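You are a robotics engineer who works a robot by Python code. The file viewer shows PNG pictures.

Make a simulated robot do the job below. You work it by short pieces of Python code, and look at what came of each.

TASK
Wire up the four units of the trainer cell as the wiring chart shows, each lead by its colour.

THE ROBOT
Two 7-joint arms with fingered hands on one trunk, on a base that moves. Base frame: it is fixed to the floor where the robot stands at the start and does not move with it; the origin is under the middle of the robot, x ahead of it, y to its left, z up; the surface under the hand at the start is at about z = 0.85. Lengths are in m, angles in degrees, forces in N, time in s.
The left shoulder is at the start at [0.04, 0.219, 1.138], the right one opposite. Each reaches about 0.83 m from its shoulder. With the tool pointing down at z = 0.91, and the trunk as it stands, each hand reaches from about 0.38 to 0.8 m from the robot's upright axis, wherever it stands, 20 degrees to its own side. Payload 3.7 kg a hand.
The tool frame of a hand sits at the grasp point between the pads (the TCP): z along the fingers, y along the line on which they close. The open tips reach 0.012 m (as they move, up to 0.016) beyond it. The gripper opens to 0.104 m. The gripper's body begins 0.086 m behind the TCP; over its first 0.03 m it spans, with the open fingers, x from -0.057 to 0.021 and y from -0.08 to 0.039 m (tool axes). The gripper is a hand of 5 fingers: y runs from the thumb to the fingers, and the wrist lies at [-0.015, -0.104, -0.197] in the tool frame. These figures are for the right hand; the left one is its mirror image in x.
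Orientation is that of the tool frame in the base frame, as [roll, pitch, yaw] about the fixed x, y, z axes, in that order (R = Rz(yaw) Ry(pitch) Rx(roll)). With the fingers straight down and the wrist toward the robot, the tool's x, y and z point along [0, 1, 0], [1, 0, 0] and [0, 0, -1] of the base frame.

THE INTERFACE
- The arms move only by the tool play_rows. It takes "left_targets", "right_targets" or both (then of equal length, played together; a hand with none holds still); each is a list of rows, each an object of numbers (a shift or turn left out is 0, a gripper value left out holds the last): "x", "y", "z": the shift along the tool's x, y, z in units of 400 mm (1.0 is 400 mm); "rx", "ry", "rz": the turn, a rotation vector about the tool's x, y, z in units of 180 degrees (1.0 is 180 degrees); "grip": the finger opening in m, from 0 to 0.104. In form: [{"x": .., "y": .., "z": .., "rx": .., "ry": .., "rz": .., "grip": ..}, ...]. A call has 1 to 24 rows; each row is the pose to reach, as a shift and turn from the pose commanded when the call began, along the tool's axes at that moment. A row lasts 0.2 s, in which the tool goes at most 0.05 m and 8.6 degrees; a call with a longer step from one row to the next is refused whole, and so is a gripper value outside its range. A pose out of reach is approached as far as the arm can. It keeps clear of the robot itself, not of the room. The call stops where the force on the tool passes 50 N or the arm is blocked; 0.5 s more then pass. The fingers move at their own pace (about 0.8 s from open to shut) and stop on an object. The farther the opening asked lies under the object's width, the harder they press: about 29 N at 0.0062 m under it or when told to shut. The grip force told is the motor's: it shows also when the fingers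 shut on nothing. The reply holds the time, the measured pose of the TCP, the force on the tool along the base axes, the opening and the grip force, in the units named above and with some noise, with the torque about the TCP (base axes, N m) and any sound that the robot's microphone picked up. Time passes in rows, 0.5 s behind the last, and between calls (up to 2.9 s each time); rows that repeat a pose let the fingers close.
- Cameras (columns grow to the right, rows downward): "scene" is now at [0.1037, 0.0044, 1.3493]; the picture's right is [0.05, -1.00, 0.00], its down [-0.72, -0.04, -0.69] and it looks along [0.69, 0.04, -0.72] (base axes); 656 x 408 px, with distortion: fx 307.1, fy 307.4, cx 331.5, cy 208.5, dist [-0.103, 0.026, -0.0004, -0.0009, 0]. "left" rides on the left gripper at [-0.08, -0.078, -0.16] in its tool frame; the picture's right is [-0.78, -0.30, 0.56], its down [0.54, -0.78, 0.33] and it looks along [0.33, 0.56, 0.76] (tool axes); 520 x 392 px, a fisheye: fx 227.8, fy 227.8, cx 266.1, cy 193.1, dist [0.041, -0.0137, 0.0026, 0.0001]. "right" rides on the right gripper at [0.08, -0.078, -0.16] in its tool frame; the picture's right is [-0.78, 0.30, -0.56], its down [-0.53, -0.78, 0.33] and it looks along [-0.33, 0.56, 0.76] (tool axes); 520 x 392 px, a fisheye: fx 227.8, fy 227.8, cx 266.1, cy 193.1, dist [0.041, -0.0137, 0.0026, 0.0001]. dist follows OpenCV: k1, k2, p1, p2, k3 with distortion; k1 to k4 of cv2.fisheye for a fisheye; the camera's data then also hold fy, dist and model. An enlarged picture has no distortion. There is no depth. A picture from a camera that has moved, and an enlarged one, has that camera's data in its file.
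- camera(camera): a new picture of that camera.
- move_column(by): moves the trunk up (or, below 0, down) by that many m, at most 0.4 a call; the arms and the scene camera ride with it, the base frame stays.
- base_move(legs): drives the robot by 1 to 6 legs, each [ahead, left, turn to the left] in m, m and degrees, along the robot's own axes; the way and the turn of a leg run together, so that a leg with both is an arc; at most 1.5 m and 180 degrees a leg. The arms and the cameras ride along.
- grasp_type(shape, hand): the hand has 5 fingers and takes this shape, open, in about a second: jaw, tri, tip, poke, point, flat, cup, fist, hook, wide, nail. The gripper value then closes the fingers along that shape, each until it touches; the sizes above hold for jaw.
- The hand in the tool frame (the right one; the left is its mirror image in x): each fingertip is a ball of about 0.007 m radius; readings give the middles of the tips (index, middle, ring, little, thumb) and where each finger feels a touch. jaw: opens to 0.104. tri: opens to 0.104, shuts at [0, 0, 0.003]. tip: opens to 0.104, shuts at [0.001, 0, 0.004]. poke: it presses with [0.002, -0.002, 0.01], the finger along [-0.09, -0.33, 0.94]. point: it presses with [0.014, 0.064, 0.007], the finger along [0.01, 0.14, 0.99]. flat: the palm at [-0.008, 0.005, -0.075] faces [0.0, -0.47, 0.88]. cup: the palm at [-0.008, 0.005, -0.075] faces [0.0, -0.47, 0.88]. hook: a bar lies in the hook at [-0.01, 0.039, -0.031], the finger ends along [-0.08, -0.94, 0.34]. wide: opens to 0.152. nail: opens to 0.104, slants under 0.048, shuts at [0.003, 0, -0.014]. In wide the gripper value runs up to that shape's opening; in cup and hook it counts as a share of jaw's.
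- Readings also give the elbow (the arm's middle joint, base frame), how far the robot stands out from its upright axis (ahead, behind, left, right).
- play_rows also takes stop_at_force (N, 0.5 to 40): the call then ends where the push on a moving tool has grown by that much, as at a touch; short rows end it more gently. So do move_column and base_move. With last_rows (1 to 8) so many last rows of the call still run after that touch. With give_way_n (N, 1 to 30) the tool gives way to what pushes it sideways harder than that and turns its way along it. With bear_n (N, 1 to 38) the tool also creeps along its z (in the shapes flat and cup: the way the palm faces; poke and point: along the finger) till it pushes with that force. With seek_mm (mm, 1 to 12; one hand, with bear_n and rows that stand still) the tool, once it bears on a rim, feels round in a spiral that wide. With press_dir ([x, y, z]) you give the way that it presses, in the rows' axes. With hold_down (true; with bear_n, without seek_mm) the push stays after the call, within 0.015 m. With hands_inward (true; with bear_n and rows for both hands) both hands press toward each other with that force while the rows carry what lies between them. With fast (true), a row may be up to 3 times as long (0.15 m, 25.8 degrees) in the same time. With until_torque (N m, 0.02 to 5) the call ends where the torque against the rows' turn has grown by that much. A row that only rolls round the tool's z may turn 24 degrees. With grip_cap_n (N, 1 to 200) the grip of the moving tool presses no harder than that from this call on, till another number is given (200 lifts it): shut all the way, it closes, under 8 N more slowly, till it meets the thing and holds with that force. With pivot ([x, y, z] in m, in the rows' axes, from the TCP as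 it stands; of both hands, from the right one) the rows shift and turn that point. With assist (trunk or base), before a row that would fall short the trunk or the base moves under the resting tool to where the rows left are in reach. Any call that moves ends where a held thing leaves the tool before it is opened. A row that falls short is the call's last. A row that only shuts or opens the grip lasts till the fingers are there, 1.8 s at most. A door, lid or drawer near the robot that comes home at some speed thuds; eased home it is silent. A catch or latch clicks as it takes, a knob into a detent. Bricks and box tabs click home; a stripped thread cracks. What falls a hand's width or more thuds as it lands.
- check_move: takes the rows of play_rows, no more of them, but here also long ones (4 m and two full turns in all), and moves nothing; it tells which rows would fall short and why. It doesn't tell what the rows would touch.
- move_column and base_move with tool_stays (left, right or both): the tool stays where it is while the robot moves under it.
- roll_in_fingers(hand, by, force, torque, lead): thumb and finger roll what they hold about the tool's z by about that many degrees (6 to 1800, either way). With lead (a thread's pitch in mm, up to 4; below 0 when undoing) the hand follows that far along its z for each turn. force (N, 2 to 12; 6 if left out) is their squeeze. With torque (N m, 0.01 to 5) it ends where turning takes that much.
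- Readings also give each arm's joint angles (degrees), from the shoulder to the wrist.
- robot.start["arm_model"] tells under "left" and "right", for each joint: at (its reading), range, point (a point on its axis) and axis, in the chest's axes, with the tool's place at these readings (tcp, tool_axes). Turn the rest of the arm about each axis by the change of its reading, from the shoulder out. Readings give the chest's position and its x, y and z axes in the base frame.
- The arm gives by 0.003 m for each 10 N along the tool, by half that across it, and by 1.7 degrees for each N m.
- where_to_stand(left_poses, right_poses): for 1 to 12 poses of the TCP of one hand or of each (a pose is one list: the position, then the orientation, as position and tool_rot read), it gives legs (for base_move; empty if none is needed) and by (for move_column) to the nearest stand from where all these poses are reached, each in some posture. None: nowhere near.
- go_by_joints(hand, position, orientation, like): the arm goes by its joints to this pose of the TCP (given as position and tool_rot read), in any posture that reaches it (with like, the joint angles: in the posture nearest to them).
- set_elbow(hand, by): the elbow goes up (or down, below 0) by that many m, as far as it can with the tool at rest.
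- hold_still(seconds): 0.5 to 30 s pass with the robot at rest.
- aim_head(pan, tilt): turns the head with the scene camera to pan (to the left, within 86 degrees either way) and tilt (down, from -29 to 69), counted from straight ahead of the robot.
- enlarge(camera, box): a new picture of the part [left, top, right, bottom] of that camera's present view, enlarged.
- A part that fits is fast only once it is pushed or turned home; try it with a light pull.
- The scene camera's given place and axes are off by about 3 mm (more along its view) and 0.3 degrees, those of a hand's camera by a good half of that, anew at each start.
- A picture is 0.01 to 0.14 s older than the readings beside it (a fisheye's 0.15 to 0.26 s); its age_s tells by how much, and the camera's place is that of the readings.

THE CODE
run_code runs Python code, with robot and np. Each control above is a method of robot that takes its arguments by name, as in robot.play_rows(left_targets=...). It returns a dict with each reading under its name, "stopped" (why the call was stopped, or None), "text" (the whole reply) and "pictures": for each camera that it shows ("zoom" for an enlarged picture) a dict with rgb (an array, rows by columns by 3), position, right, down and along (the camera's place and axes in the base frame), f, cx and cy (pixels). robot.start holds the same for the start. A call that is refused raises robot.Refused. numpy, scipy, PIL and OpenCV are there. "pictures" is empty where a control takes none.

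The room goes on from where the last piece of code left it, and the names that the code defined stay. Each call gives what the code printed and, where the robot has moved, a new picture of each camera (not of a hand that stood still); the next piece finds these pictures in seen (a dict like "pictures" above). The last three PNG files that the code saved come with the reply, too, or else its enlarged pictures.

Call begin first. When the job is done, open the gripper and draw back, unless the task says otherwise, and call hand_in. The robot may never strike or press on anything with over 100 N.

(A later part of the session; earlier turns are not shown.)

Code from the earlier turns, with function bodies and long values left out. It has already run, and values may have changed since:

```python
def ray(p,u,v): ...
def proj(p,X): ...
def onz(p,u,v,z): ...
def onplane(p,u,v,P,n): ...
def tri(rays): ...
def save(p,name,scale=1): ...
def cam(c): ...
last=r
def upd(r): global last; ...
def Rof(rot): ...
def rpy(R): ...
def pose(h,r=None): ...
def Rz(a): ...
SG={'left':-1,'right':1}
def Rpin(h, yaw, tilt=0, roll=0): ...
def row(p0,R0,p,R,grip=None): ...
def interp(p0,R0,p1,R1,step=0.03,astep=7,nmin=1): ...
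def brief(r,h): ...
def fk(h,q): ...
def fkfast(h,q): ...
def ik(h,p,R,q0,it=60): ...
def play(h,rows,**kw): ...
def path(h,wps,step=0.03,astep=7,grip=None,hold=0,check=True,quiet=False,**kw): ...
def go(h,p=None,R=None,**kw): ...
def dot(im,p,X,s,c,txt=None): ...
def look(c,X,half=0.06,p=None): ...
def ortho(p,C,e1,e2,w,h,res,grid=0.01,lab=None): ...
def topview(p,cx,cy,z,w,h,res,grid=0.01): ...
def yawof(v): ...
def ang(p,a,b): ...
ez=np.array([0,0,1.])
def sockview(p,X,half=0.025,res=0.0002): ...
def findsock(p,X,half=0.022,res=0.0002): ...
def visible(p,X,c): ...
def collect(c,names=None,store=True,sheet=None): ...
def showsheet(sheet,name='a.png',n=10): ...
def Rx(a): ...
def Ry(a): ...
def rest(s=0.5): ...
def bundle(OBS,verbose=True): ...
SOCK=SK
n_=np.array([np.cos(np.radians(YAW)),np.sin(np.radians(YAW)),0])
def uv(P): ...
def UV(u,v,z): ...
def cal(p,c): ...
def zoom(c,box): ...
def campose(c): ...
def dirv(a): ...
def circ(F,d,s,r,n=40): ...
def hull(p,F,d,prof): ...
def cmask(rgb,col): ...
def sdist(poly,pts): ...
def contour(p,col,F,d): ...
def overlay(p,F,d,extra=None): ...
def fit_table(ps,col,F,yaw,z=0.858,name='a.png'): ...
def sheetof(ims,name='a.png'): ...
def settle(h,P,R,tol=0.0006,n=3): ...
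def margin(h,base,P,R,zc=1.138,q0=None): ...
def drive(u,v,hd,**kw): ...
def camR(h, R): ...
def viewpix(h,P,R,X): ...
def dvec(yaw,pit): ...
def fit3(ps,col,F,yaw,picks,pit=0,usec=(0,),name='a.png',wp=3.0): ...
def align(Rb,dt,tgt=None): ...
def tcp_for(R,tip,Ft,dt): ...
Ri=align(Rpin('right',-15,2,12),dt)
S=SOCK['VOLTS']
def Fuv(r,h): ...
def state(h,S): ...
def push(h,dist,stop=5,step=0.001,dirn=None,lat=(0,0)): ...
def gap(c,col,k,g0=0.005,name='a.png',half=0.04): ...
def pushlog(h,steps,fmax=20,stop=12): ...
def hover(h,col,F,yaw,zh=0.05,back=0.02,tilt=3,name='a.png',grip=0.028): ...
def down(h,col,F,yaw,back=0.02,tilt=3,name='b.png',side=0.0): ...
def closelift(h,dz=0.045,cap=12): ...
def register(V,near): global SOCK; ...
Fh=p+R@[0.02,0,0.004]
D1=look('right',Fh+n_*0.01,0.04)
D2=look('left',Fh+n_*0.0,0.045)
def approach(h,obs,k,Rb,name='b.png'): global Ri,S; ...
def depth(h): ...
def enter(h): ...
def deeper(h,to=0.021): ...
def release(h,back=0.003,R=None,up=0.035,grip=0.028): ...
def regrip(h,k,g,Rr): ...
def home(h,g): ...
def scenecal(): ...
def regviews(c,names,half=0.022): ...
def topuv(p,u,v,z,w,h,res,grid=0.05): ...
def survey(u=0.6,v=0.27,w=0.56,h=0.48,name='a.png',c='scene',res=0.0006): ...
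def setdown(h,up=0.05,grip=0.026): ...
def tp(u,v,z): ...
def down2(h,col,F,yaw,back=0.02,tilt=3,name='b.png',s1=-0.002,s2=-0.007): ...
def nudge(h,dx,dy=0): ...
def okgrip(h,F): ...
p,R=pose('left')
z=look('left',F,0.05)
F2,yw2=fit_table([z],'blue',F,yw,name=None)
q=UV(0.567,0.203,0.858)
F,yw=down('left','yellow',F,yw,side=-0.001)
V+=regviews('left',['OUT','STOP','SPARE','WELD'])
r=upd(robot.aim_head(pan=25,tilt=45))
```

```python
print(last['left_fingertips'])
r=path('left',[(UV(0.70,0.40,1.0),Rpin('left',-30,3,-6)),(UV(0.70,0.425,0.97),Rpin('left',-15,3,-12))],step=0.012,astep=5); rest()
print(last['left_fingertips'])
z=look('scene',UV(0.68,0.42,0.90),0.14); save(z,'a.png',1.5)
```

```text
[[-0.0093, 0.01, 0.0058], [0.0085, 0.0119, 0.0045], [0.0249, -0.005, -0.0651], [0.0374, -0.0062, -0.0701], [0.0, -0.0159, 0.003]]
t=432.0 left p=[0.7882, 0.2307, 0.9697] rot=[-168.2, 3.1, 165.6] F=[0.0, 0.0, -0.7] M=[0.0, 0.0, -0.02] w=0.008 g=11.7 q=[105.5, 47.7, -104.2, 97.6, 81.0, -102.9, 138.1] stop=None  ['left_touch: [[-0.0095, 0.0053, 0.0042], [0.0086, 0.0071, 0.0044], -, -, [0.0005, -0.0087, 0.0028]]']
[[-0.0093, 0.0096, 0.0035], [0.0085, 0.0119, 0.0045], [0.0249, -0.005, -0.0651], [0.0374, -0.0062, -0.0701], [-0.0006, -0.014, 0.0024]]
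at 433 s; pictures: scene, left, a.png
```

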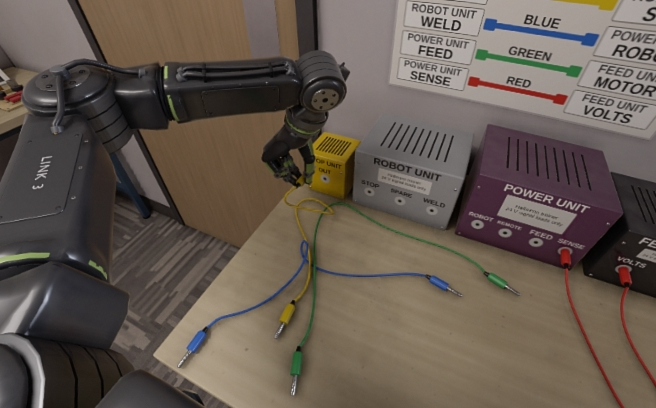

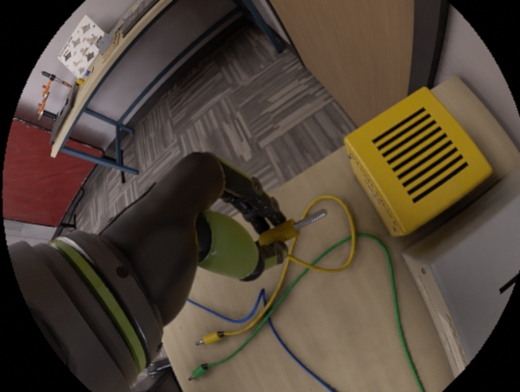

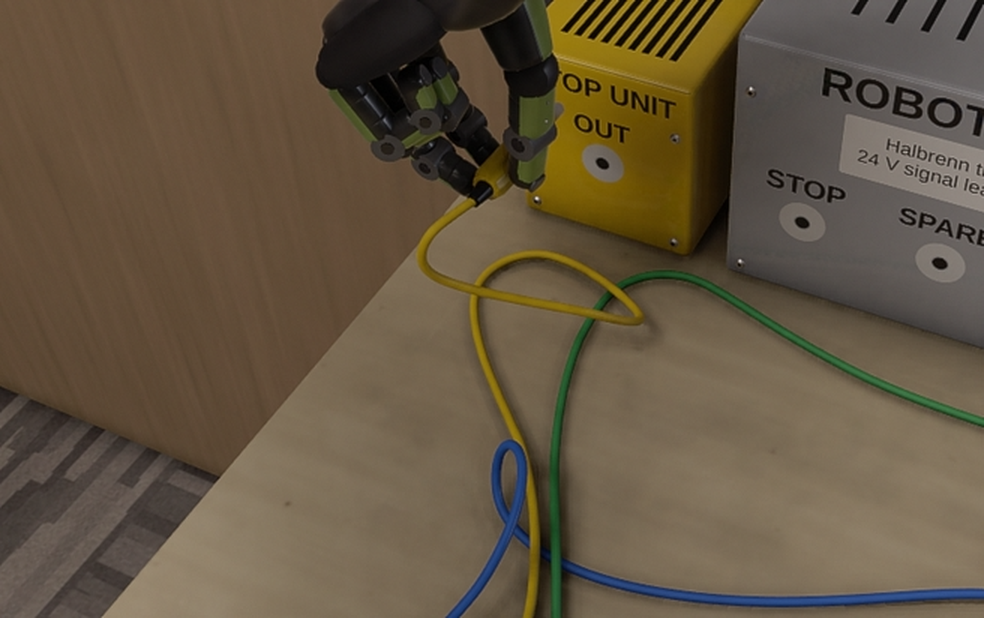

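```python
b=last['robot x, y, heading']; zc=last['chest position'][2]; qR=last['right_joint angles']
for yaw,ti,ro in [(110,10,-22),(100,10,-22),(100,20,-25),(90,20,-25)]:
    for v in (0.15,0.10):
        R=Rpin('right',yaw,ti,ro); P=UV(0.70,v,0.96)
        print(yaw,ti,ro,v,viewpix('right',P,R,SOCK['OUT']-n_*0.02),margin('right',b,P,R,zc))
Rvr=Rpin('right',105,12,-22)
r=go('left',SOCK['OUT']-n_*0.095+ez*0.004,None,step=0.012)
r=path('right',[(UV(0.66,-0.05,1.05),Rpin('right',90,5,-10)),(UV(0.70,0.13,0.96),Rvr)],grip=0.03); rest(1.0)
```

```text
110 10 -22 0.15 (array([175., 118.]), array([0.56 , 0.114, 1.088])) (24, array([  79.,   37.,  -86.,  113., -140.,   43., -119.]))
110 10 -22 0.1 (array([164., 104.]), array([0.56 , 0.064, 1.088])) (28, array([  81.,   46.,  -88.,  116., -136.,   38., -124.]))
100 10 -22 0.15 (array([148., 115.]), array([0.556, 0.139, 1.088])) (14, array([  79.,   34.,  -87.,  117., -150.,   55., -105.]))
100 10 -22 0.1 (array([135., 101.]), array([0.556, 0.089, 1.088])) (17, array([  75.,   43.,  -82.,  120., -147.,   52., -112.]))
100 20 -25 0.15 (array([157., 140.]), array([0.56 , 0.108, 1.087])) (16, array([  63.,   37.,  -71.,  116., -148.,   47., -117.]))
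100 20 -25 0.1 (array([144., 129.]), array([0.56 , 0.058, 1.087])) (22, array([  63.,   46.,  -71.,  118., -142.,   41., -120.]))
90 20 -25 0.15 (array([131., 142.]), array([0.555, 0.133, 1.087])) (4, array([  66.,   34.,  -76.,  119., -160.,   58., -100.]))
90 20 -25 0.1 (array([115., 131.]), array([0.555, 0.083, 1.087])) (9, array([  58.,   42.,  -66.,  122., -155.,   55., -110.]))
t=434.2 left p=[0.7847, 0.2242, 0.9045] rot=[-168.2, 3.1, 165.6] F=[0.5, 0.1, -0.1] M=[0.05, 0.02, 0.01] w=0.0078 g=12.1 q=[98.9, 46.7, -107.4, 98.1, 76.5, -96.2, 142.1] stop=None  ['left_touch: [[-0.0094, 0.0058, 0.0041], [0.0086, 0.0064, 0.004], -, -, [-0.001, -0.009, 0.0031]]']
t=437.3 right p=[0.7123, -0.056, 0.9613] rot=[157.6, -10.7, 109.3] F=[0.6, -0.7, 0.5] M=[0.01, -0.02, -0.03] w=0.0305 g=0.0 q=[92.0, 40.2, -101.2, 117.4, -147.2, 39.9, -100.6] stop=None
at 438 s; pictures: scene, right, left
```

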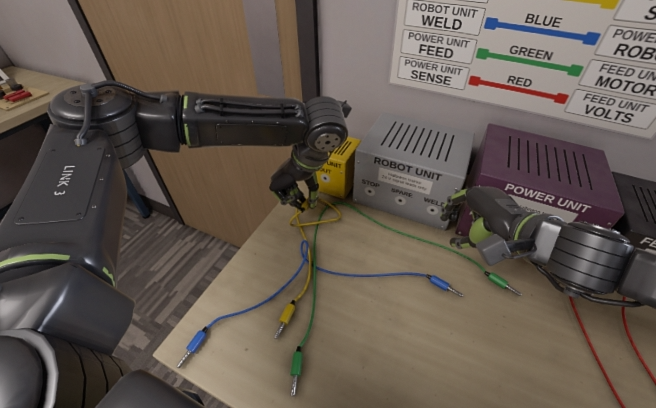

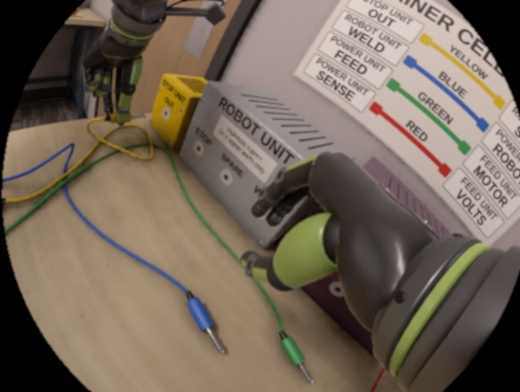

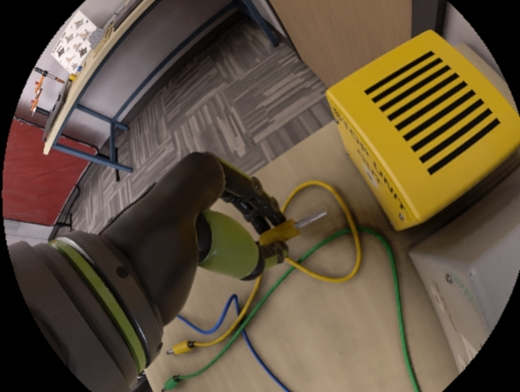

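```python
V+=regviews('right',['OUT','STOP','SPARE']); register(V,'OUT')
def twoviews(h,obs):
    global Fh,D1,D2
    p,R=pose(h); Fh=p+R@[SG[h]*0.02,0,0.004]
    D1=look(h,Fh+n_*0.005,0.04); D2=look(obs,Fh,0.045)
    save(D1,'a.png'); save(D2,'b.png')
twoviews('left','right')
```

```text
shift u,v,z,yaw [ 0.45 -0.07  0.27 -0.17] res [('l', 'SPARE', 1.2), ('l', 'WELD', 0.7), ('l', 'ROBOT', 0.3), ('l', 'REMOTE', 0.2), ('l', 'OUT', 0.2), ('l', 'STOP', 0.3), ('l', 'SPARE', 0.5), ('l', 'WELD', 0.7), ('r', 'OUT', 0.5), ('r', 'STOP', 0.5), ('r', 'SPARE', 0.3)]
at 438 s; pictures: a.png, b.png
```

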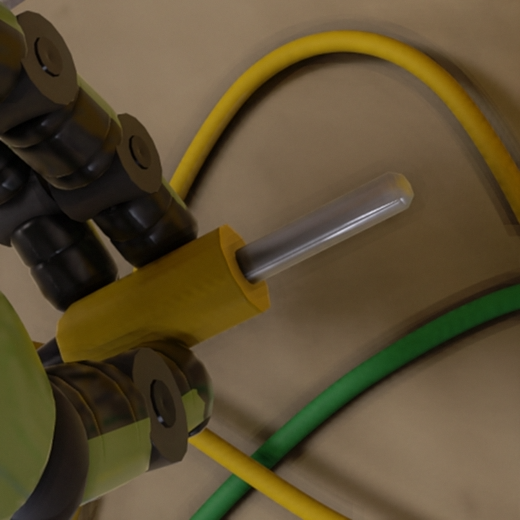

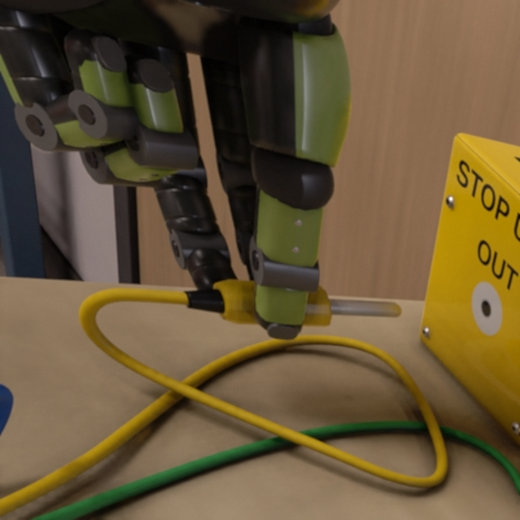

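```python
Fx,d=fit3([D1,D2],'yellow',Fh,-15,[(0,0.027,396,191),(1,0.027,393,310),(0,0.0,245,266),(1,-0.0435,187,298)])
p,R=pose('left'); Ft,dt=R.T@(Fx-p),R.T@d; print(Ft,dt)
z,z2=approach('left','right','OUT',Rpin('left',-15,3,-12))
```

```text
front uv [0.7237 0.4186 0.8993] tip uv [0.7536 0.4171 0.8998] yaw -17.7 pitch 0.9 pick res mm [0.15   0.18   0.1733 0.1333]
[-0.0228 -0.0017  0.0058] [-0.9976 -0.0493  0.0487]
  tip rel [-3.1 -0.1 -0.8] F uvz [ 0.39 -0.3  -0.3 ] M [-0.01 -0.01 -0.02] w 0.0083 g 12.1 None
  q [97.4, 41.3, -106.6, 85.5, 78.0, -95.4, 137.5]
at 442 s; pictures: scene, left, a.png, b.png
```

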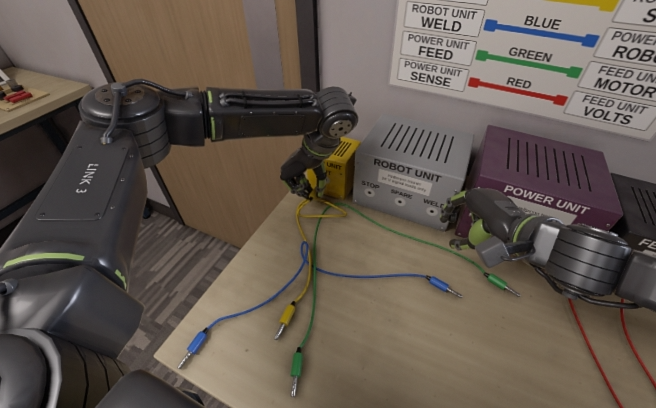

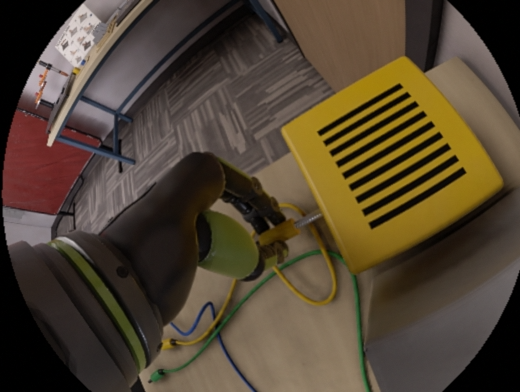

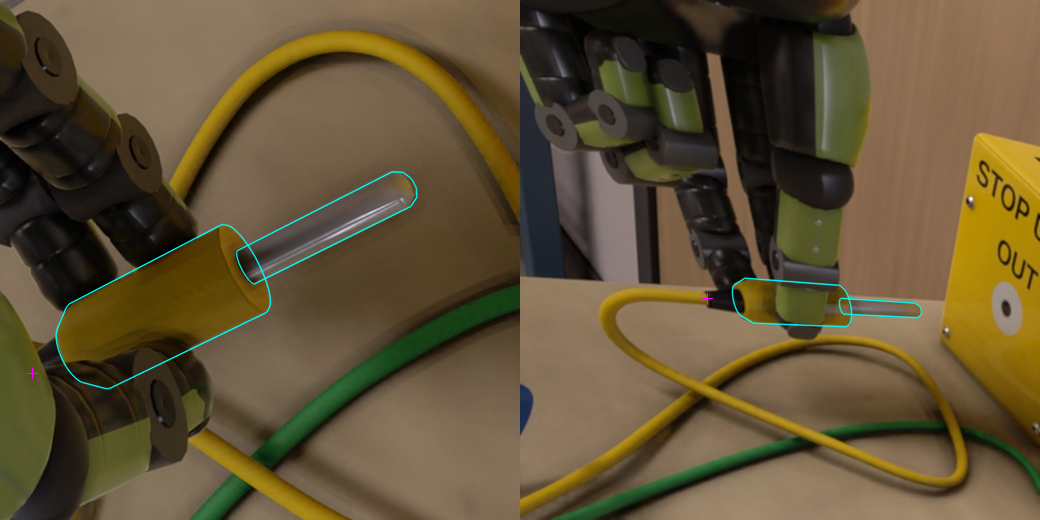

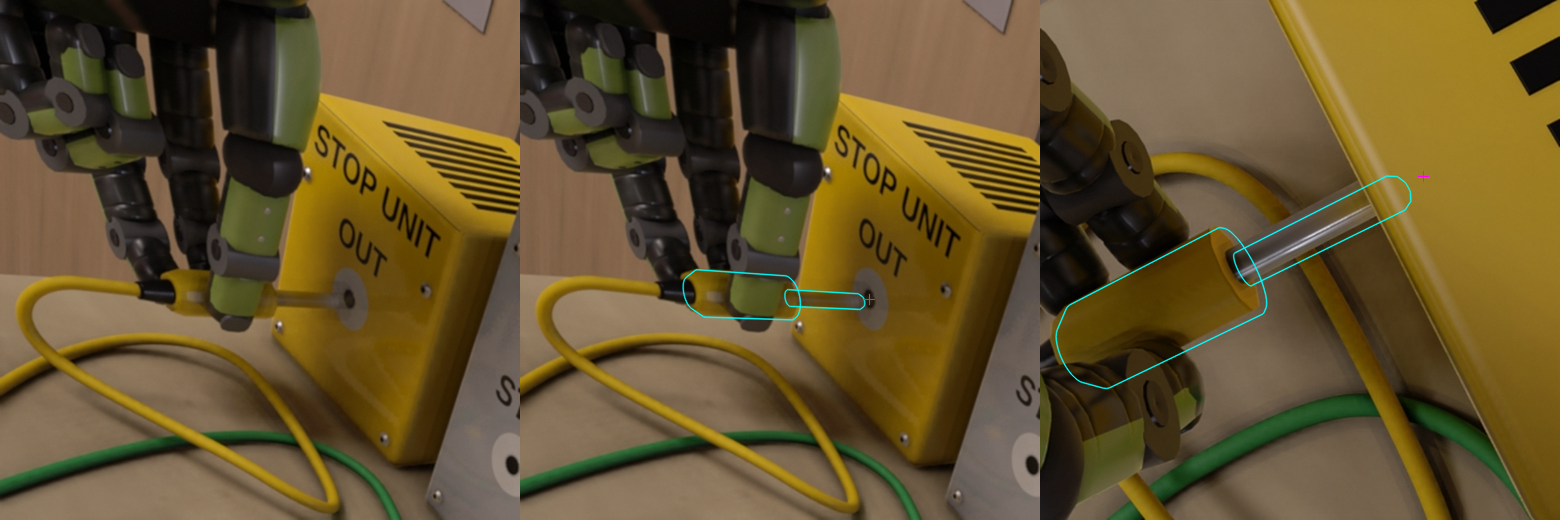

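```python
if enter('left'): deeper('left',0.021)
z=look('right',S-n_*0.015+ez*0.02,0.06); p,R=pose('left')
sheetof([z['rgb'].astype(np.uint8),overlay(z,p+R@Ft,R@dt,[S])])
```

```text
tip rel [ 6.5  2.4 -1. ] F uvz [-0.64 -0.25 -0.01] M [ 0.   -0.04  0.  ] w 0.0083 g 11.5 None
  tip rel [12.5  3.1 -0.3] F uvz [-2.64 -0.75  0.16] M [ 0.04 -0.02 -0.03] w 0.0089 g 11.4 None
  tip rel [16.8  3.5  0.3] F uvz [-3.28 -0.33 -0.14] M [-0.01  0.02 -0.05] w 0.0087 g 12.1 None
  tip rel [19.   1.5  0.1] F uvz [-6.88 -1.29  0.68] M [-0.05 -0.   -0.01] w 0.0087 g 11.9 None
  tip rel [22.   2.3 -0.3] F uvz [-11.41  -2.13  -0.24] M [ 0.03  0.05 -0.01] w 0.0087 g 11.8 None
at 452 s; pictures: scene, left, a.png
```

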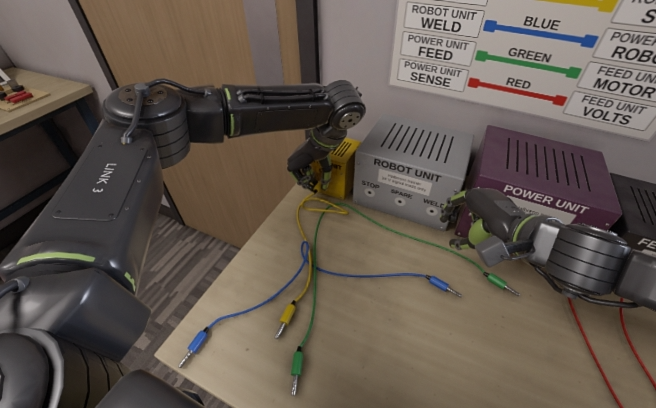

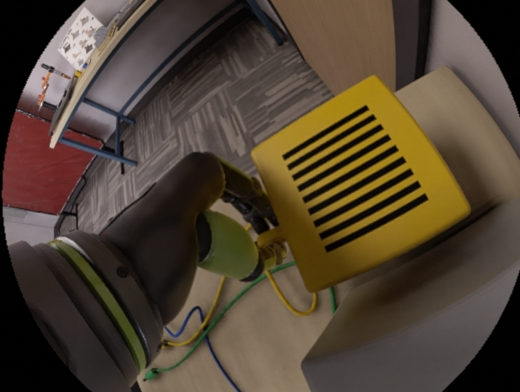

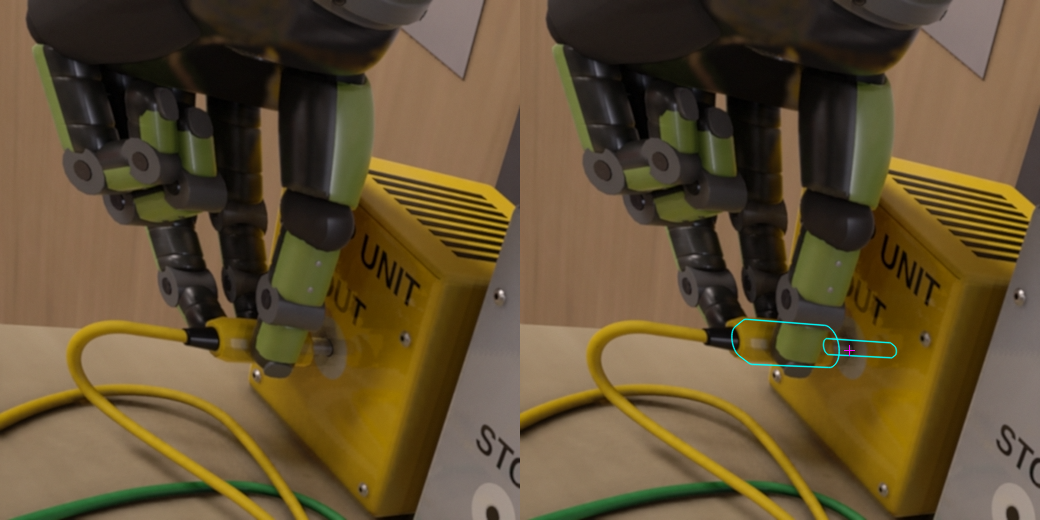

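```python
def showgap(c,k,g=0.0,name='a.png',half=0.04):
    S=SOCK[k]; z=look(c,S-n_*0.018,half)
    sheetof([z['rgb'].astype(np.uint8),overlay(z,S-n_*g,n_,[S,S-n_*(g+0.0435)])],name); return z
Rr=Rpin('left',-15,10,-12)
release('left',0.002,Rr)
showgap('right','OUT',0.0095)
r=regrip('left','OUT',0.0095,Rr)
if r['left_width']>0.007:
    home('left',0.0095); release('left',0.004)
    showgap('right','OUT',0.0,'b.png')
```

```text
axis pt in tool [ 0.4 -0.   1.3]
t=463.0 left p=[0.8508, 0.209, 0.9012] rot=[-167.8, 9.9, 167.0] F=[-0.52, 1.69, -0.31] M=[0.02, 0.0, 0.11] w=0.0053 g=19.8 q=[95.5, 41.7, -104.7, 86.4, 70.7, -91.0, 139.9] stop=None  ['left_touch: [[-0.0091, 0.0066, 0.0052], [0.0086, 0.0068, 0.0015], -, -, [-0.0002, -0.0075, 0.0029]]']
at 463 s; pictures: scene, left, a.png
```

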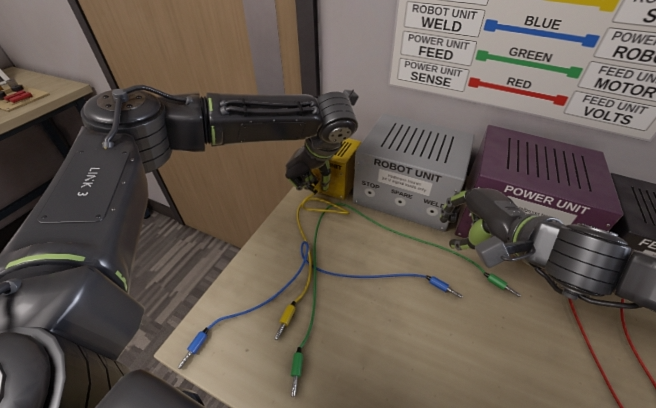

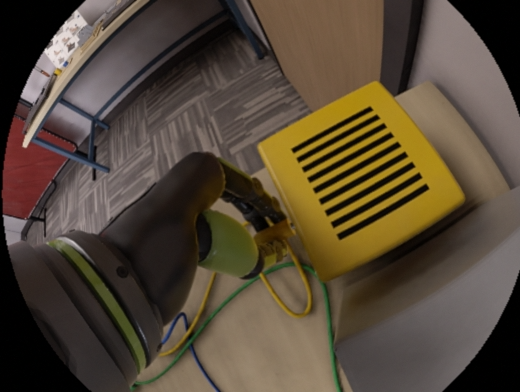

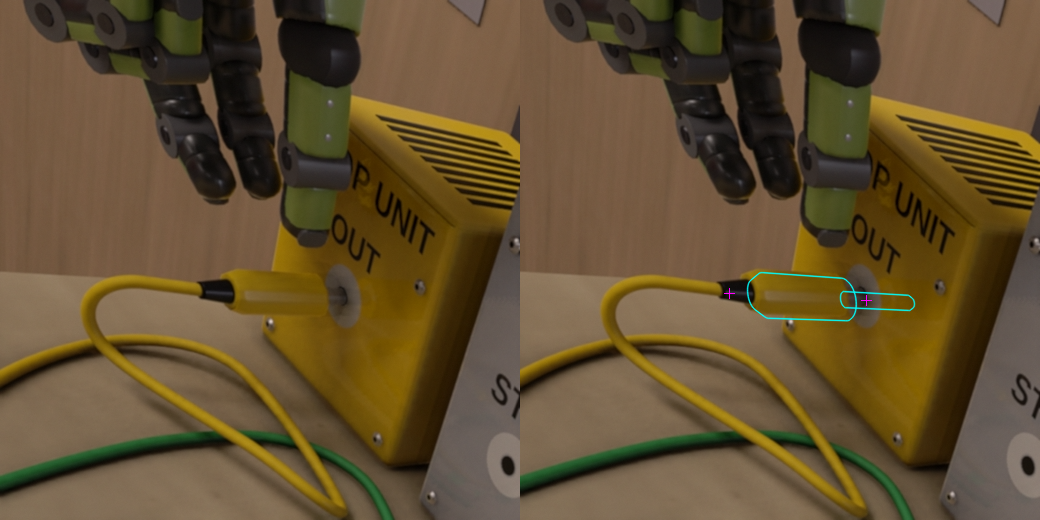

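```python
print(last['left_fingertips'])
z=look('right',S-n_*0.015,0.04); save(z,'a.png')
home('left',0.011); print(last['left_fingertips'],last.get('left_touch'))
release('left',0.004)
z=showgap('right','OUT',0.0,'b.png')
```

```text
[[-0.0101, 0.0105, 0.0053], [0.0079, 0.0119, 0.0038], [0.025, -0.0058, -0.0639], [0.0358, -0.0061, -0.0703], [0.0002, -0.0128, 0.0026]]
moved [0.1 0.8 0.7] F [-6.25  2.29 -0.1 ] M [-0.01  0.04  0.11] w 0.0052 g 20.2  []
moved [1.4 2.4 0.7] F [-12.05   0.56   2.34] M [-0.    0.01  0.1 ] w 0.0053 g 19.6  []
moved [ 6.   0.1 -1.3] F [-8.96  1.19  1.24] M [ 0.01 -0.05  0.01] w 0.0055 g 19.8  []
moved [ 8.2  2.3 -0.3] F [-9.07  2.24  1.06] M [-0.02  0.    0.04] w 0.0055 g 20.0  []
moved [10.7  1.   0.1] F [-9.05  2.15  0.  ] M [0.05 0.02 0.05] w 0.0054 g 19.9  []
moved [10.8  1.   0.6] F [-12.27   1.96   0.33] M [-0.03  0.    0.12] w 0.0054 g 19.8  []
moved [15.8  0.2  0.4] F [-11.67   1.04   1.12] M [-0.   -0.03 -0.13] w 0.0066 g 19.2  []
moved [12.1  0.8 -1.3] F [-16.58   0.92   1.12] M [0.01 0.09 0.17] w 0.005 g 19.8  []
[[-0.0101, 0.0102, 0.0045], [0.0094, 0.0107, 0.0031], [0.0254, -0.0042, -0.0657], [0.0364, -0.0056, -0.0704], [0.0004, -0.0129, 0.0026]] [[-0.0117, 0.0072, 0.0057], [0.0102, 0.0063, 0.0026], None, None, [0.0001, -0.0083, 0.0026]]
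at 480 s; pictures: scene, left, a.png, b.png
```

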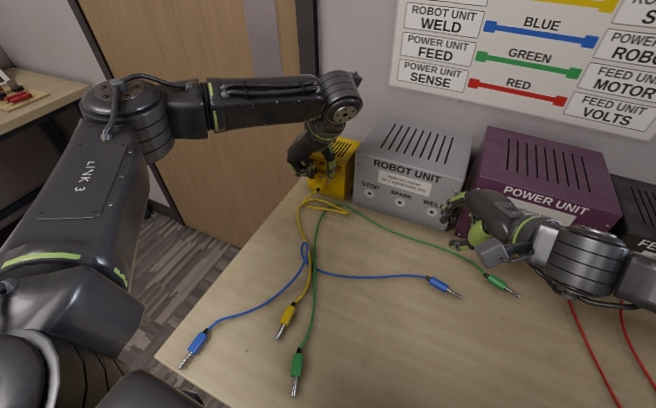

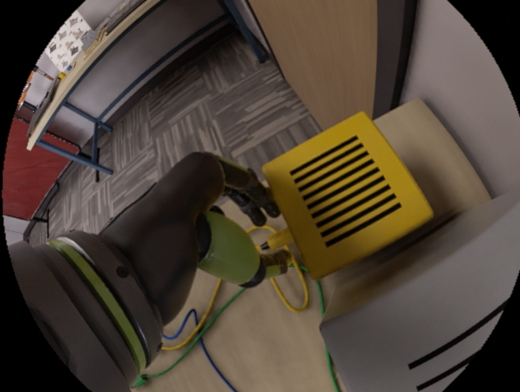

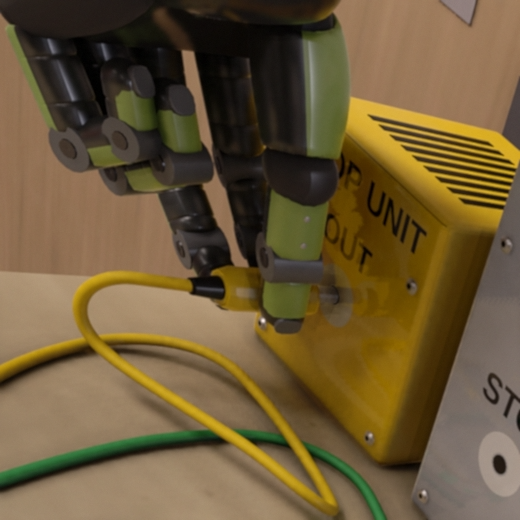

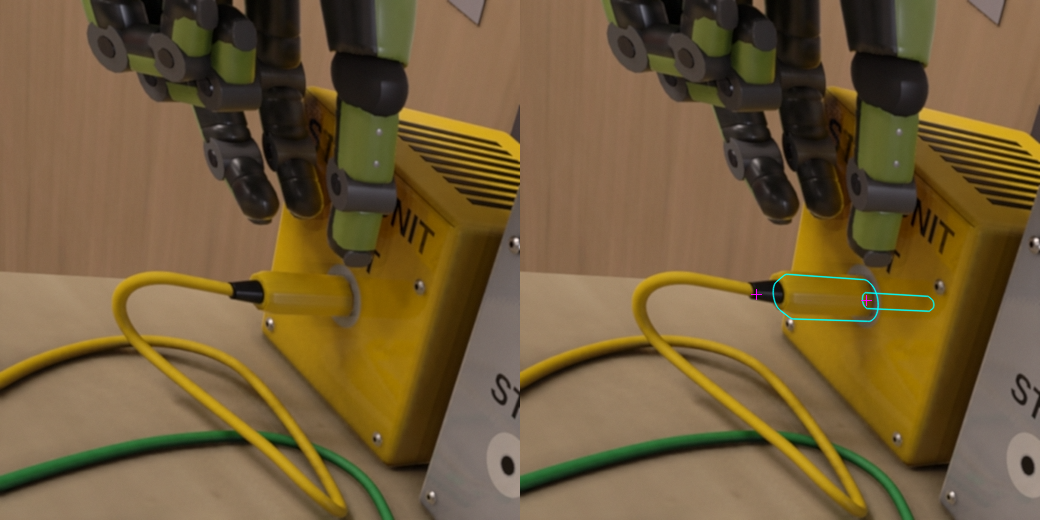

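```python
p,R=pose('left')
r=path('left',[(p-n_*0.05+ez*0.05,None),(UV(0.66,0.40,1.05),Rpin('left',-90,3))])
r=path('right',[(UV(0.66,0.0,1.07),Rpin('right',90,5,-10))])
r=drive(0.2,-0.2,-15); r=upd(robot.aim_head(pan=15,tilt=48)); rest()
q=UV(0.708,-0.002,0.858)
r=go('left',UV(0.68,0.02,0.97),Rpin('left',-120,3),grip=0.027); rest()
V=regviews('left',['WELD','ROBOT','REMOTE','FEED','MOTOR'])
z=look('left',q,0.06); F,yw=fit_table([z],'green',q,-120,name='b.png'); print(uv(F))
survey(0.6,0.1,0.84,0.5,res=0.0008)
```

```text
t=483.4 left p=[0.7433, 0.217, 1.0525] rot=[179.9, 2.9, 90.1] F=[-0.5, -0.7, 0.2] M=[-0.02, 0.05, 0.02] w=0.0276 g=0.0 q=[116.0, 66.2, -99.1, 122.6, 72.3, -82.3, 73.0] stop=None  
t=485.7 right p=[0.6401, -0.1752, 1.0691] rot=[170.3, -5.1, 91.4] F=[0.2, 0.6, 0.5] M=[0.0, -0.01, 0.01] w=0.0305 g=0.1 q=[116.4, 55.3, -100.5, 126.6, -110.1, 61.6, -114.2] stop=None  
base [ 0.2031 -0.1983] -14.9 None chest z 1.151
t=491.5 left p=[0.6631, -0.1576, 0.9695] rot=[-179.9, 3.3, 59.6] F=[-0.1, -0.1, -0.7] M=[-0.01, -0.01, -0.02] w=0.0268 g=0.0 q=[102.5, 63.7, -101.8, 118.2, 70.9, -57.2, 47.1] stop=None  
fit green [ 0.6791 -0.1826  0.858 ] yaw -124.1 inliers 0.53
[ 0.7032 -0.0006  0.858 ]
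at 492 s; pictures: scene, right, left, b.png, a.png
```

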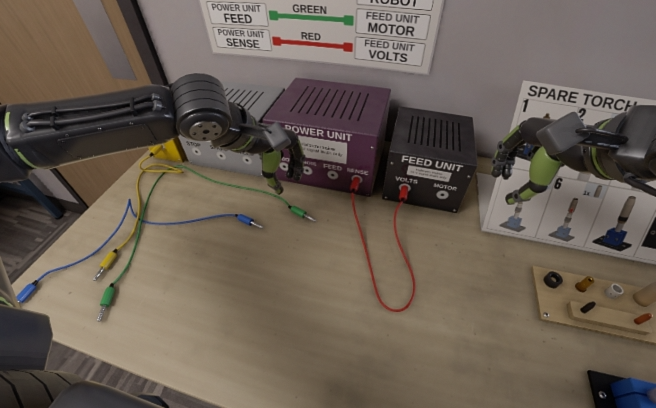

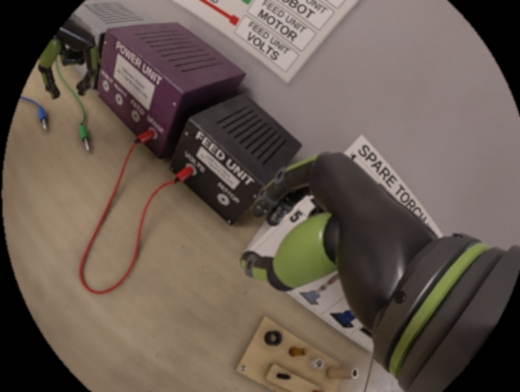

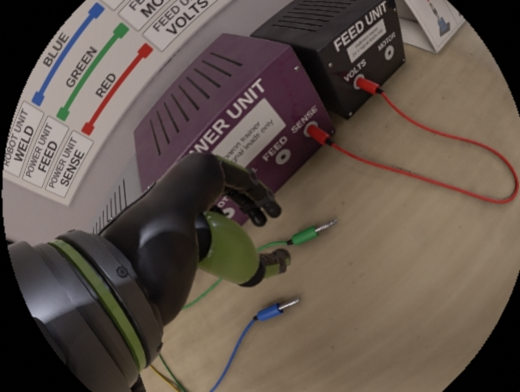

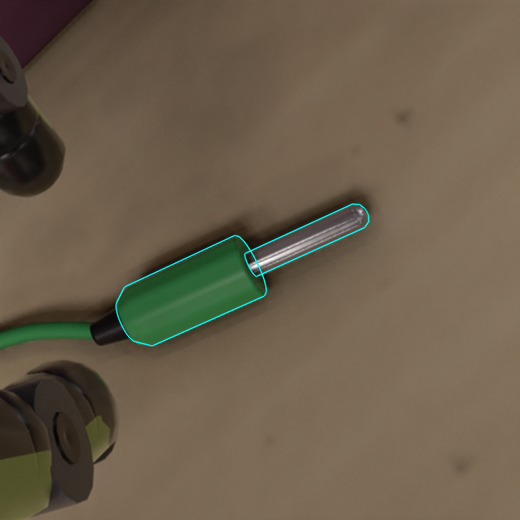

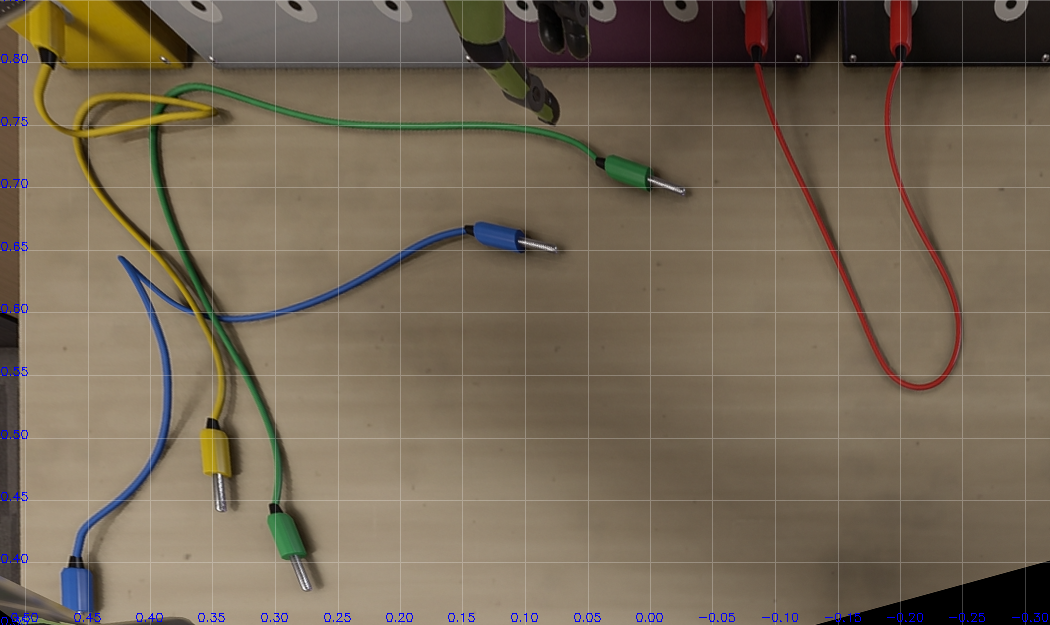

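```python
F,yw=hover('left','green',F,yw,zh=0.04,grip=0.027)
F,yw=down('left','green',F,yw,side=-0.001)
print(okgrip('left',F))
if okgrip('left',F):
    r=closelift('left',dz=0.04)
    if r.get('left_touch') and not r['stopped']:
        r=path('left',[(UV(0.69,-0.015,0.92),Rpin('left',-70,3))],step=0.012,astep=5); rest()
        V+=regviews('left',['WELD','ROBOT','REMOTE','FEED'])
        r=path('left',[(SOCK['FEED']-n_*0.10+ez*0.005,Rpin('left',-15,3,-12))],step=0.012,astep=5)
        r=path('right',[(UV(0.69,-0.31,0.975),Rvr)]); rest(1.0)
        V+=regviews('right',['WELD','ROBOT','REMOTE','FEED']); register(V,'FEED')
        twoviews('left','right')
```

```text
fit green [ 0.6788 -0.1821  0.858 ] yaw -122.8 inliers 0.5
fit green [ 0.6781 -0.1832  0.858 ] yaw -124.5 inliers 0.46
t=498.0 left p=[0.6887, -0.1674, 0.8601] rot=[179.6, 3.0, 57.2] F=[0.08, 0.26, 2.92] M=[0.01, -0.04, 0.02] w=0.0273 g=0.0 q=[89.1, 58.1, -107.3, 108.9, 56.7, -42.5, 49.9] stop=None  ['left_touch: [-, [0.0128, 0.0143, 0.0106], -, -, -]']
fit green [ 0.6777 -0.1844  0.858 ] yaw -123.1 inliers 0.55
front in tool mm [-20.2  -0.1   3.2] dyaw -0.3
True
t=499.9 left p=[0.6881, -0.1677, 0.8619] rot=[179.6, 3.0, 57.2] F=[0.11, -0.64, 2.52] M=[-0.01, -0.1, -0.01] w=0.0141 g=11.7 q=[89.2, 58.2, -107.3, 109.0, 56.8, -42.6, 49.9] stop=None  ['left_touch: [[-0.0093, 0.0083, 0.004], [0.0109, 0.0075, 0.0063], -, -, [0.0004, -0.0079, 0.0023]]']
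[[-0.0093, 0.0123, 0.0037], [0.0088, 0.012, 0.0036], [0.0256, -0.0064, -0.0613], [0.0355, -0.0069, -0.0671], [-0.0003, -0.0126, 0.0031]]
t=502.2 left p=[0.6874, -0.1676, 0.9006] rot=[179.7, 3.1, 57.2] F=[0.25, 0.07, -0.04] M=[-0.01, -0.01, 0.04] w=0.0141 g=11.9 q=[93.4, 59.6, -105.1, 111.0, 62.9, -46.9, 46.4] stop=None  ['left_touch: [[-0.0077, 0.0072, 0.0036], [0.0092, 0.0071, 0.0033], -, -, [0.0001, -0.0085, 0.0016]]']
t=505.0 left p=[0.6632, -0.1941, 0.9191] rot=[-180.0, 2.9, 109.9] F=[-0.3, 0.6, 0.6] M=[-0.02, 0.01, -0.02] w=0.0142 g=11.7 q=[95.1, 42.0, -101.4, 116.4, 54.1, -91.8, 112.0] stop=None  ['left_touch: [[-0.0084, 0.0069, 0.0028], [0.0089, 0.0086, 0.0025], -, -, [0.0, -0.0082, 0.0018]]']
t=509.0 left p=[0.6612, -0.216, 0.9039] rot=[-167.9, 3.0, 165.5] F=[-0.2, 0.9, -0.2] M=[0.01, 0.0, -0.02] w=0.0136 g=11.8 q=[94.5, 29.2, -99.6, 95.3, 80.3, -103.8, 156.0] stop=None  ['left_touch: [[-0.0074, 0.0065, 0.0038], [0.0091, 0.0078, 0.0034], -, -, [-0.0001, -0.0079, 0.0018]]']
t=510.8 right p=[0.5883, -0.4769, 0.9748] rot=[157.6, -11.4, 109.5] F=[0.0, 0.3, 0.4] M=[0.01, 0.0, 0.02] w=0.0305 g=0.1 q=[96.9, 60.7, -103.4, 122.0, -128.9, 28.7, -122.4] stop=None  
shift u,v,z,yaw [-0.38  0.    0.29 -0.06] res [('l', 'FEED', 0.4), ('l', 'MOTOR', 0.5), ('l', 'ROBOT', 0.4), ('l', 'REMOTE', 0.5), ('l', 'FEED', 0.4), ('r', 'ROBOT', 0.7), ('r', 'REMOTE', 0.6), ('r', 'FEED', 0.6)]
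at 512 s; pictures: scene, right, left, a.png, b.png
```

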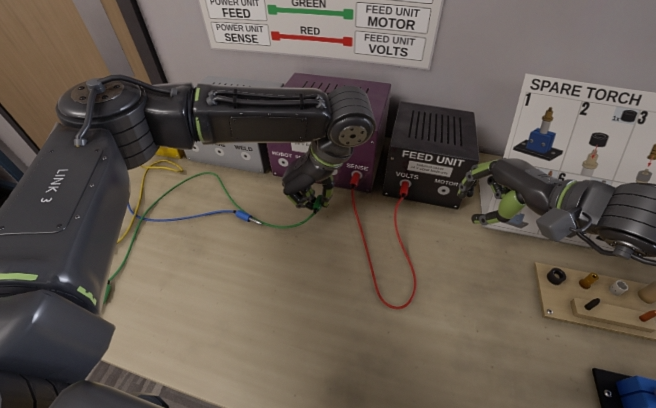

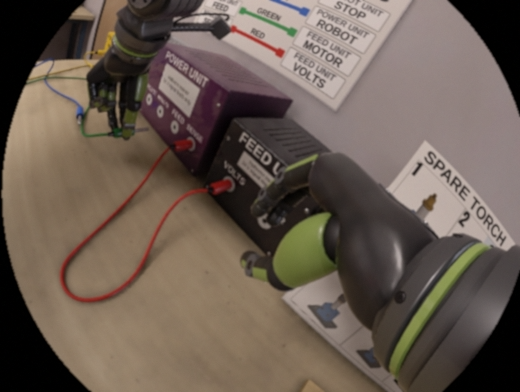

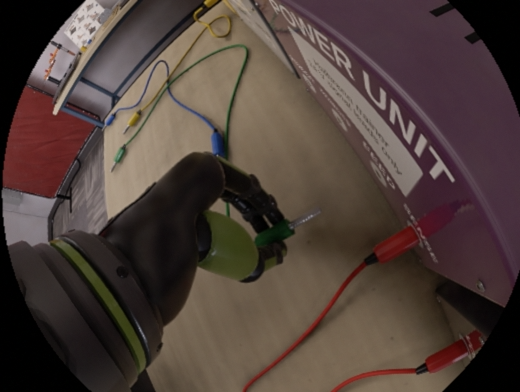

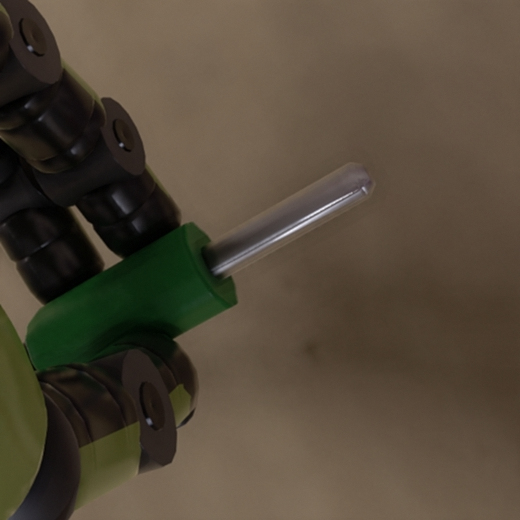

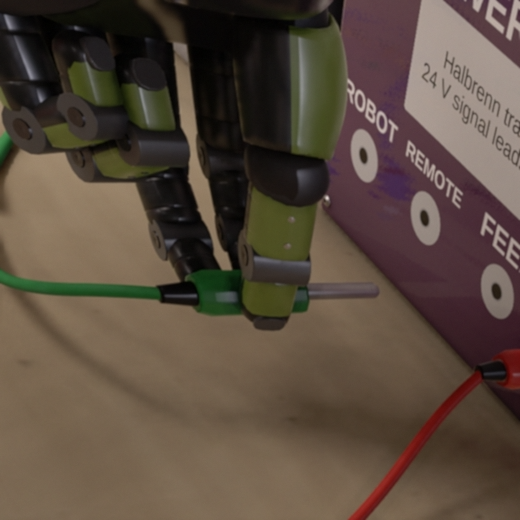

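```python
Fx,d=fit3([D1,D2],'green',Fh,-15,[(0,0.027,356,181),(1,0.027,371,290),(0,0.0,211,262),(1,-0.0435,159,293)])
p,R=pose('left'); Ft,dt=R.T@(Fx-p),R.T@d; print(Ft,dt)
z,z2=approach('left','right','FEED',Rpin('left',-15,3,-12))
z=look('scene',UV(0.68,0.12,0.86),0.09); save(z,'c.png')
```

```text
front uv [ 0.7132 -0.037   0.9009] tip uv [ 0.7431 -0.0377  0.9014] yaw -16.2 pitch 0.9 pick res mm [0.3733 0.4333 0.3933 0.3767]
[-0.0183  0.0013  0.0039] [-0.9989 -0.0215  0.0422]
  tip rel [-2.3 -2.3  0.5] F uvz [ 0.08  0.04 -0.26] M [-0.02 -0.01 -0.01] w 0.0127 g 11.5 None
  q [93.4, 22.7, -99.3, 79.2, 79.1, -103.1, 147.6]
at 515 s; pictures: scene, left, a.png, b.png, c.png
```

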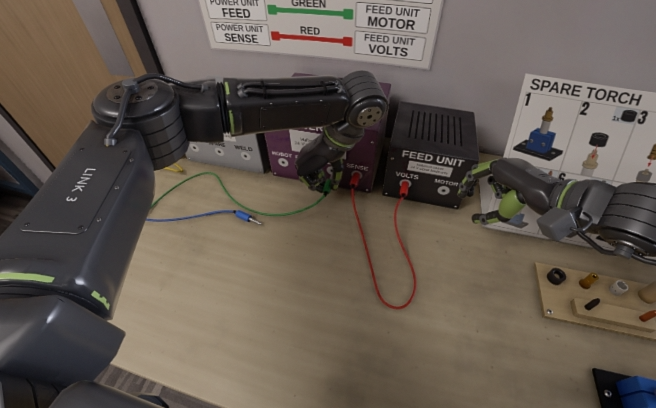

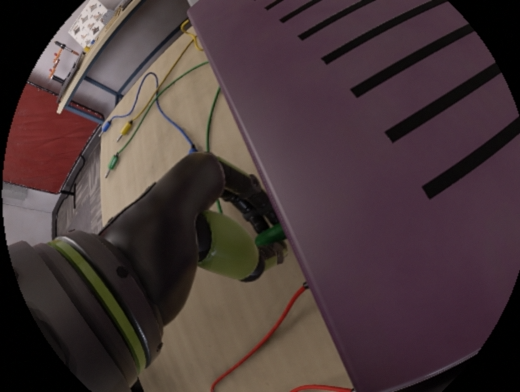

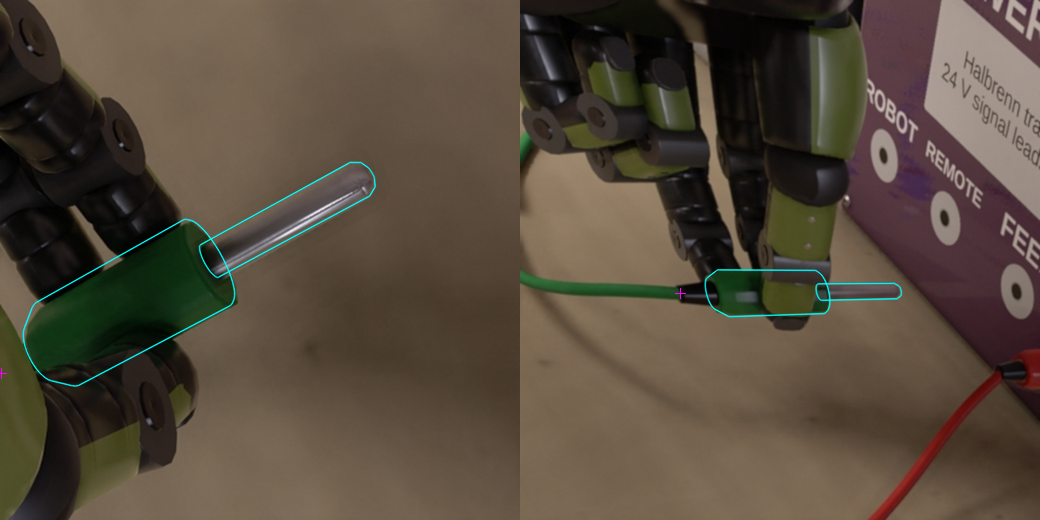

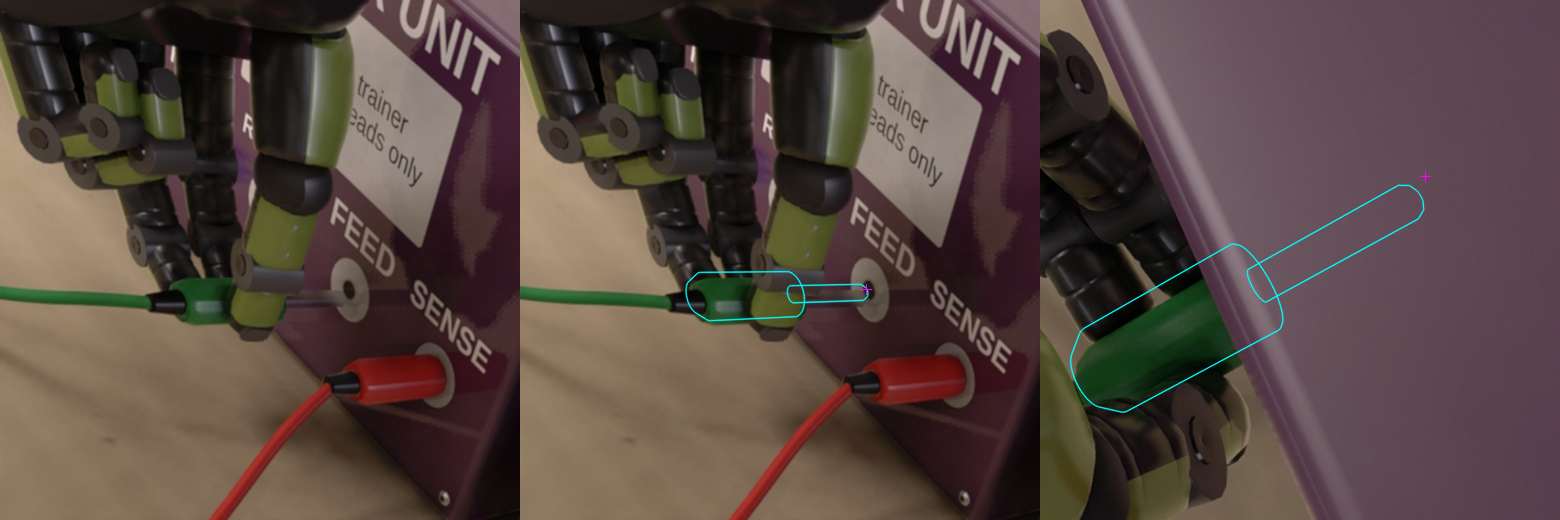

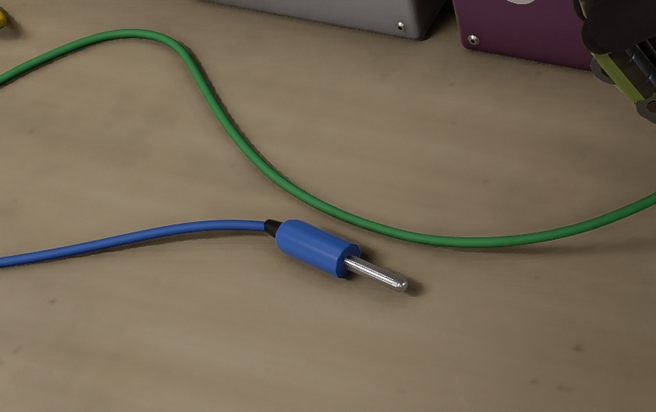

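```python
r=go('left',tcp_for(Ri,S-n_*0.004+ez*0.0012,Ft,dt),Ri,step=0.002,hold=1,check=False,quiet=True); r=rest(0.8); state('left',S)
p,R=pose('left'); z=look('right',S-n_*0.02,0.04)
sheetof([z['rgb'].astype(np.uint8),overlay(z,p+R@Ft,R@dt,[S])],'a.png')
```

```text
tip rel [-5.4  0.3  1.5] F uvz [-0.12 -0.   -0.14] M [-0.02 -0.01 -0.01] w 0.0127 g 12.4 None
at 517 s; pictures: scene, left, a.png
```

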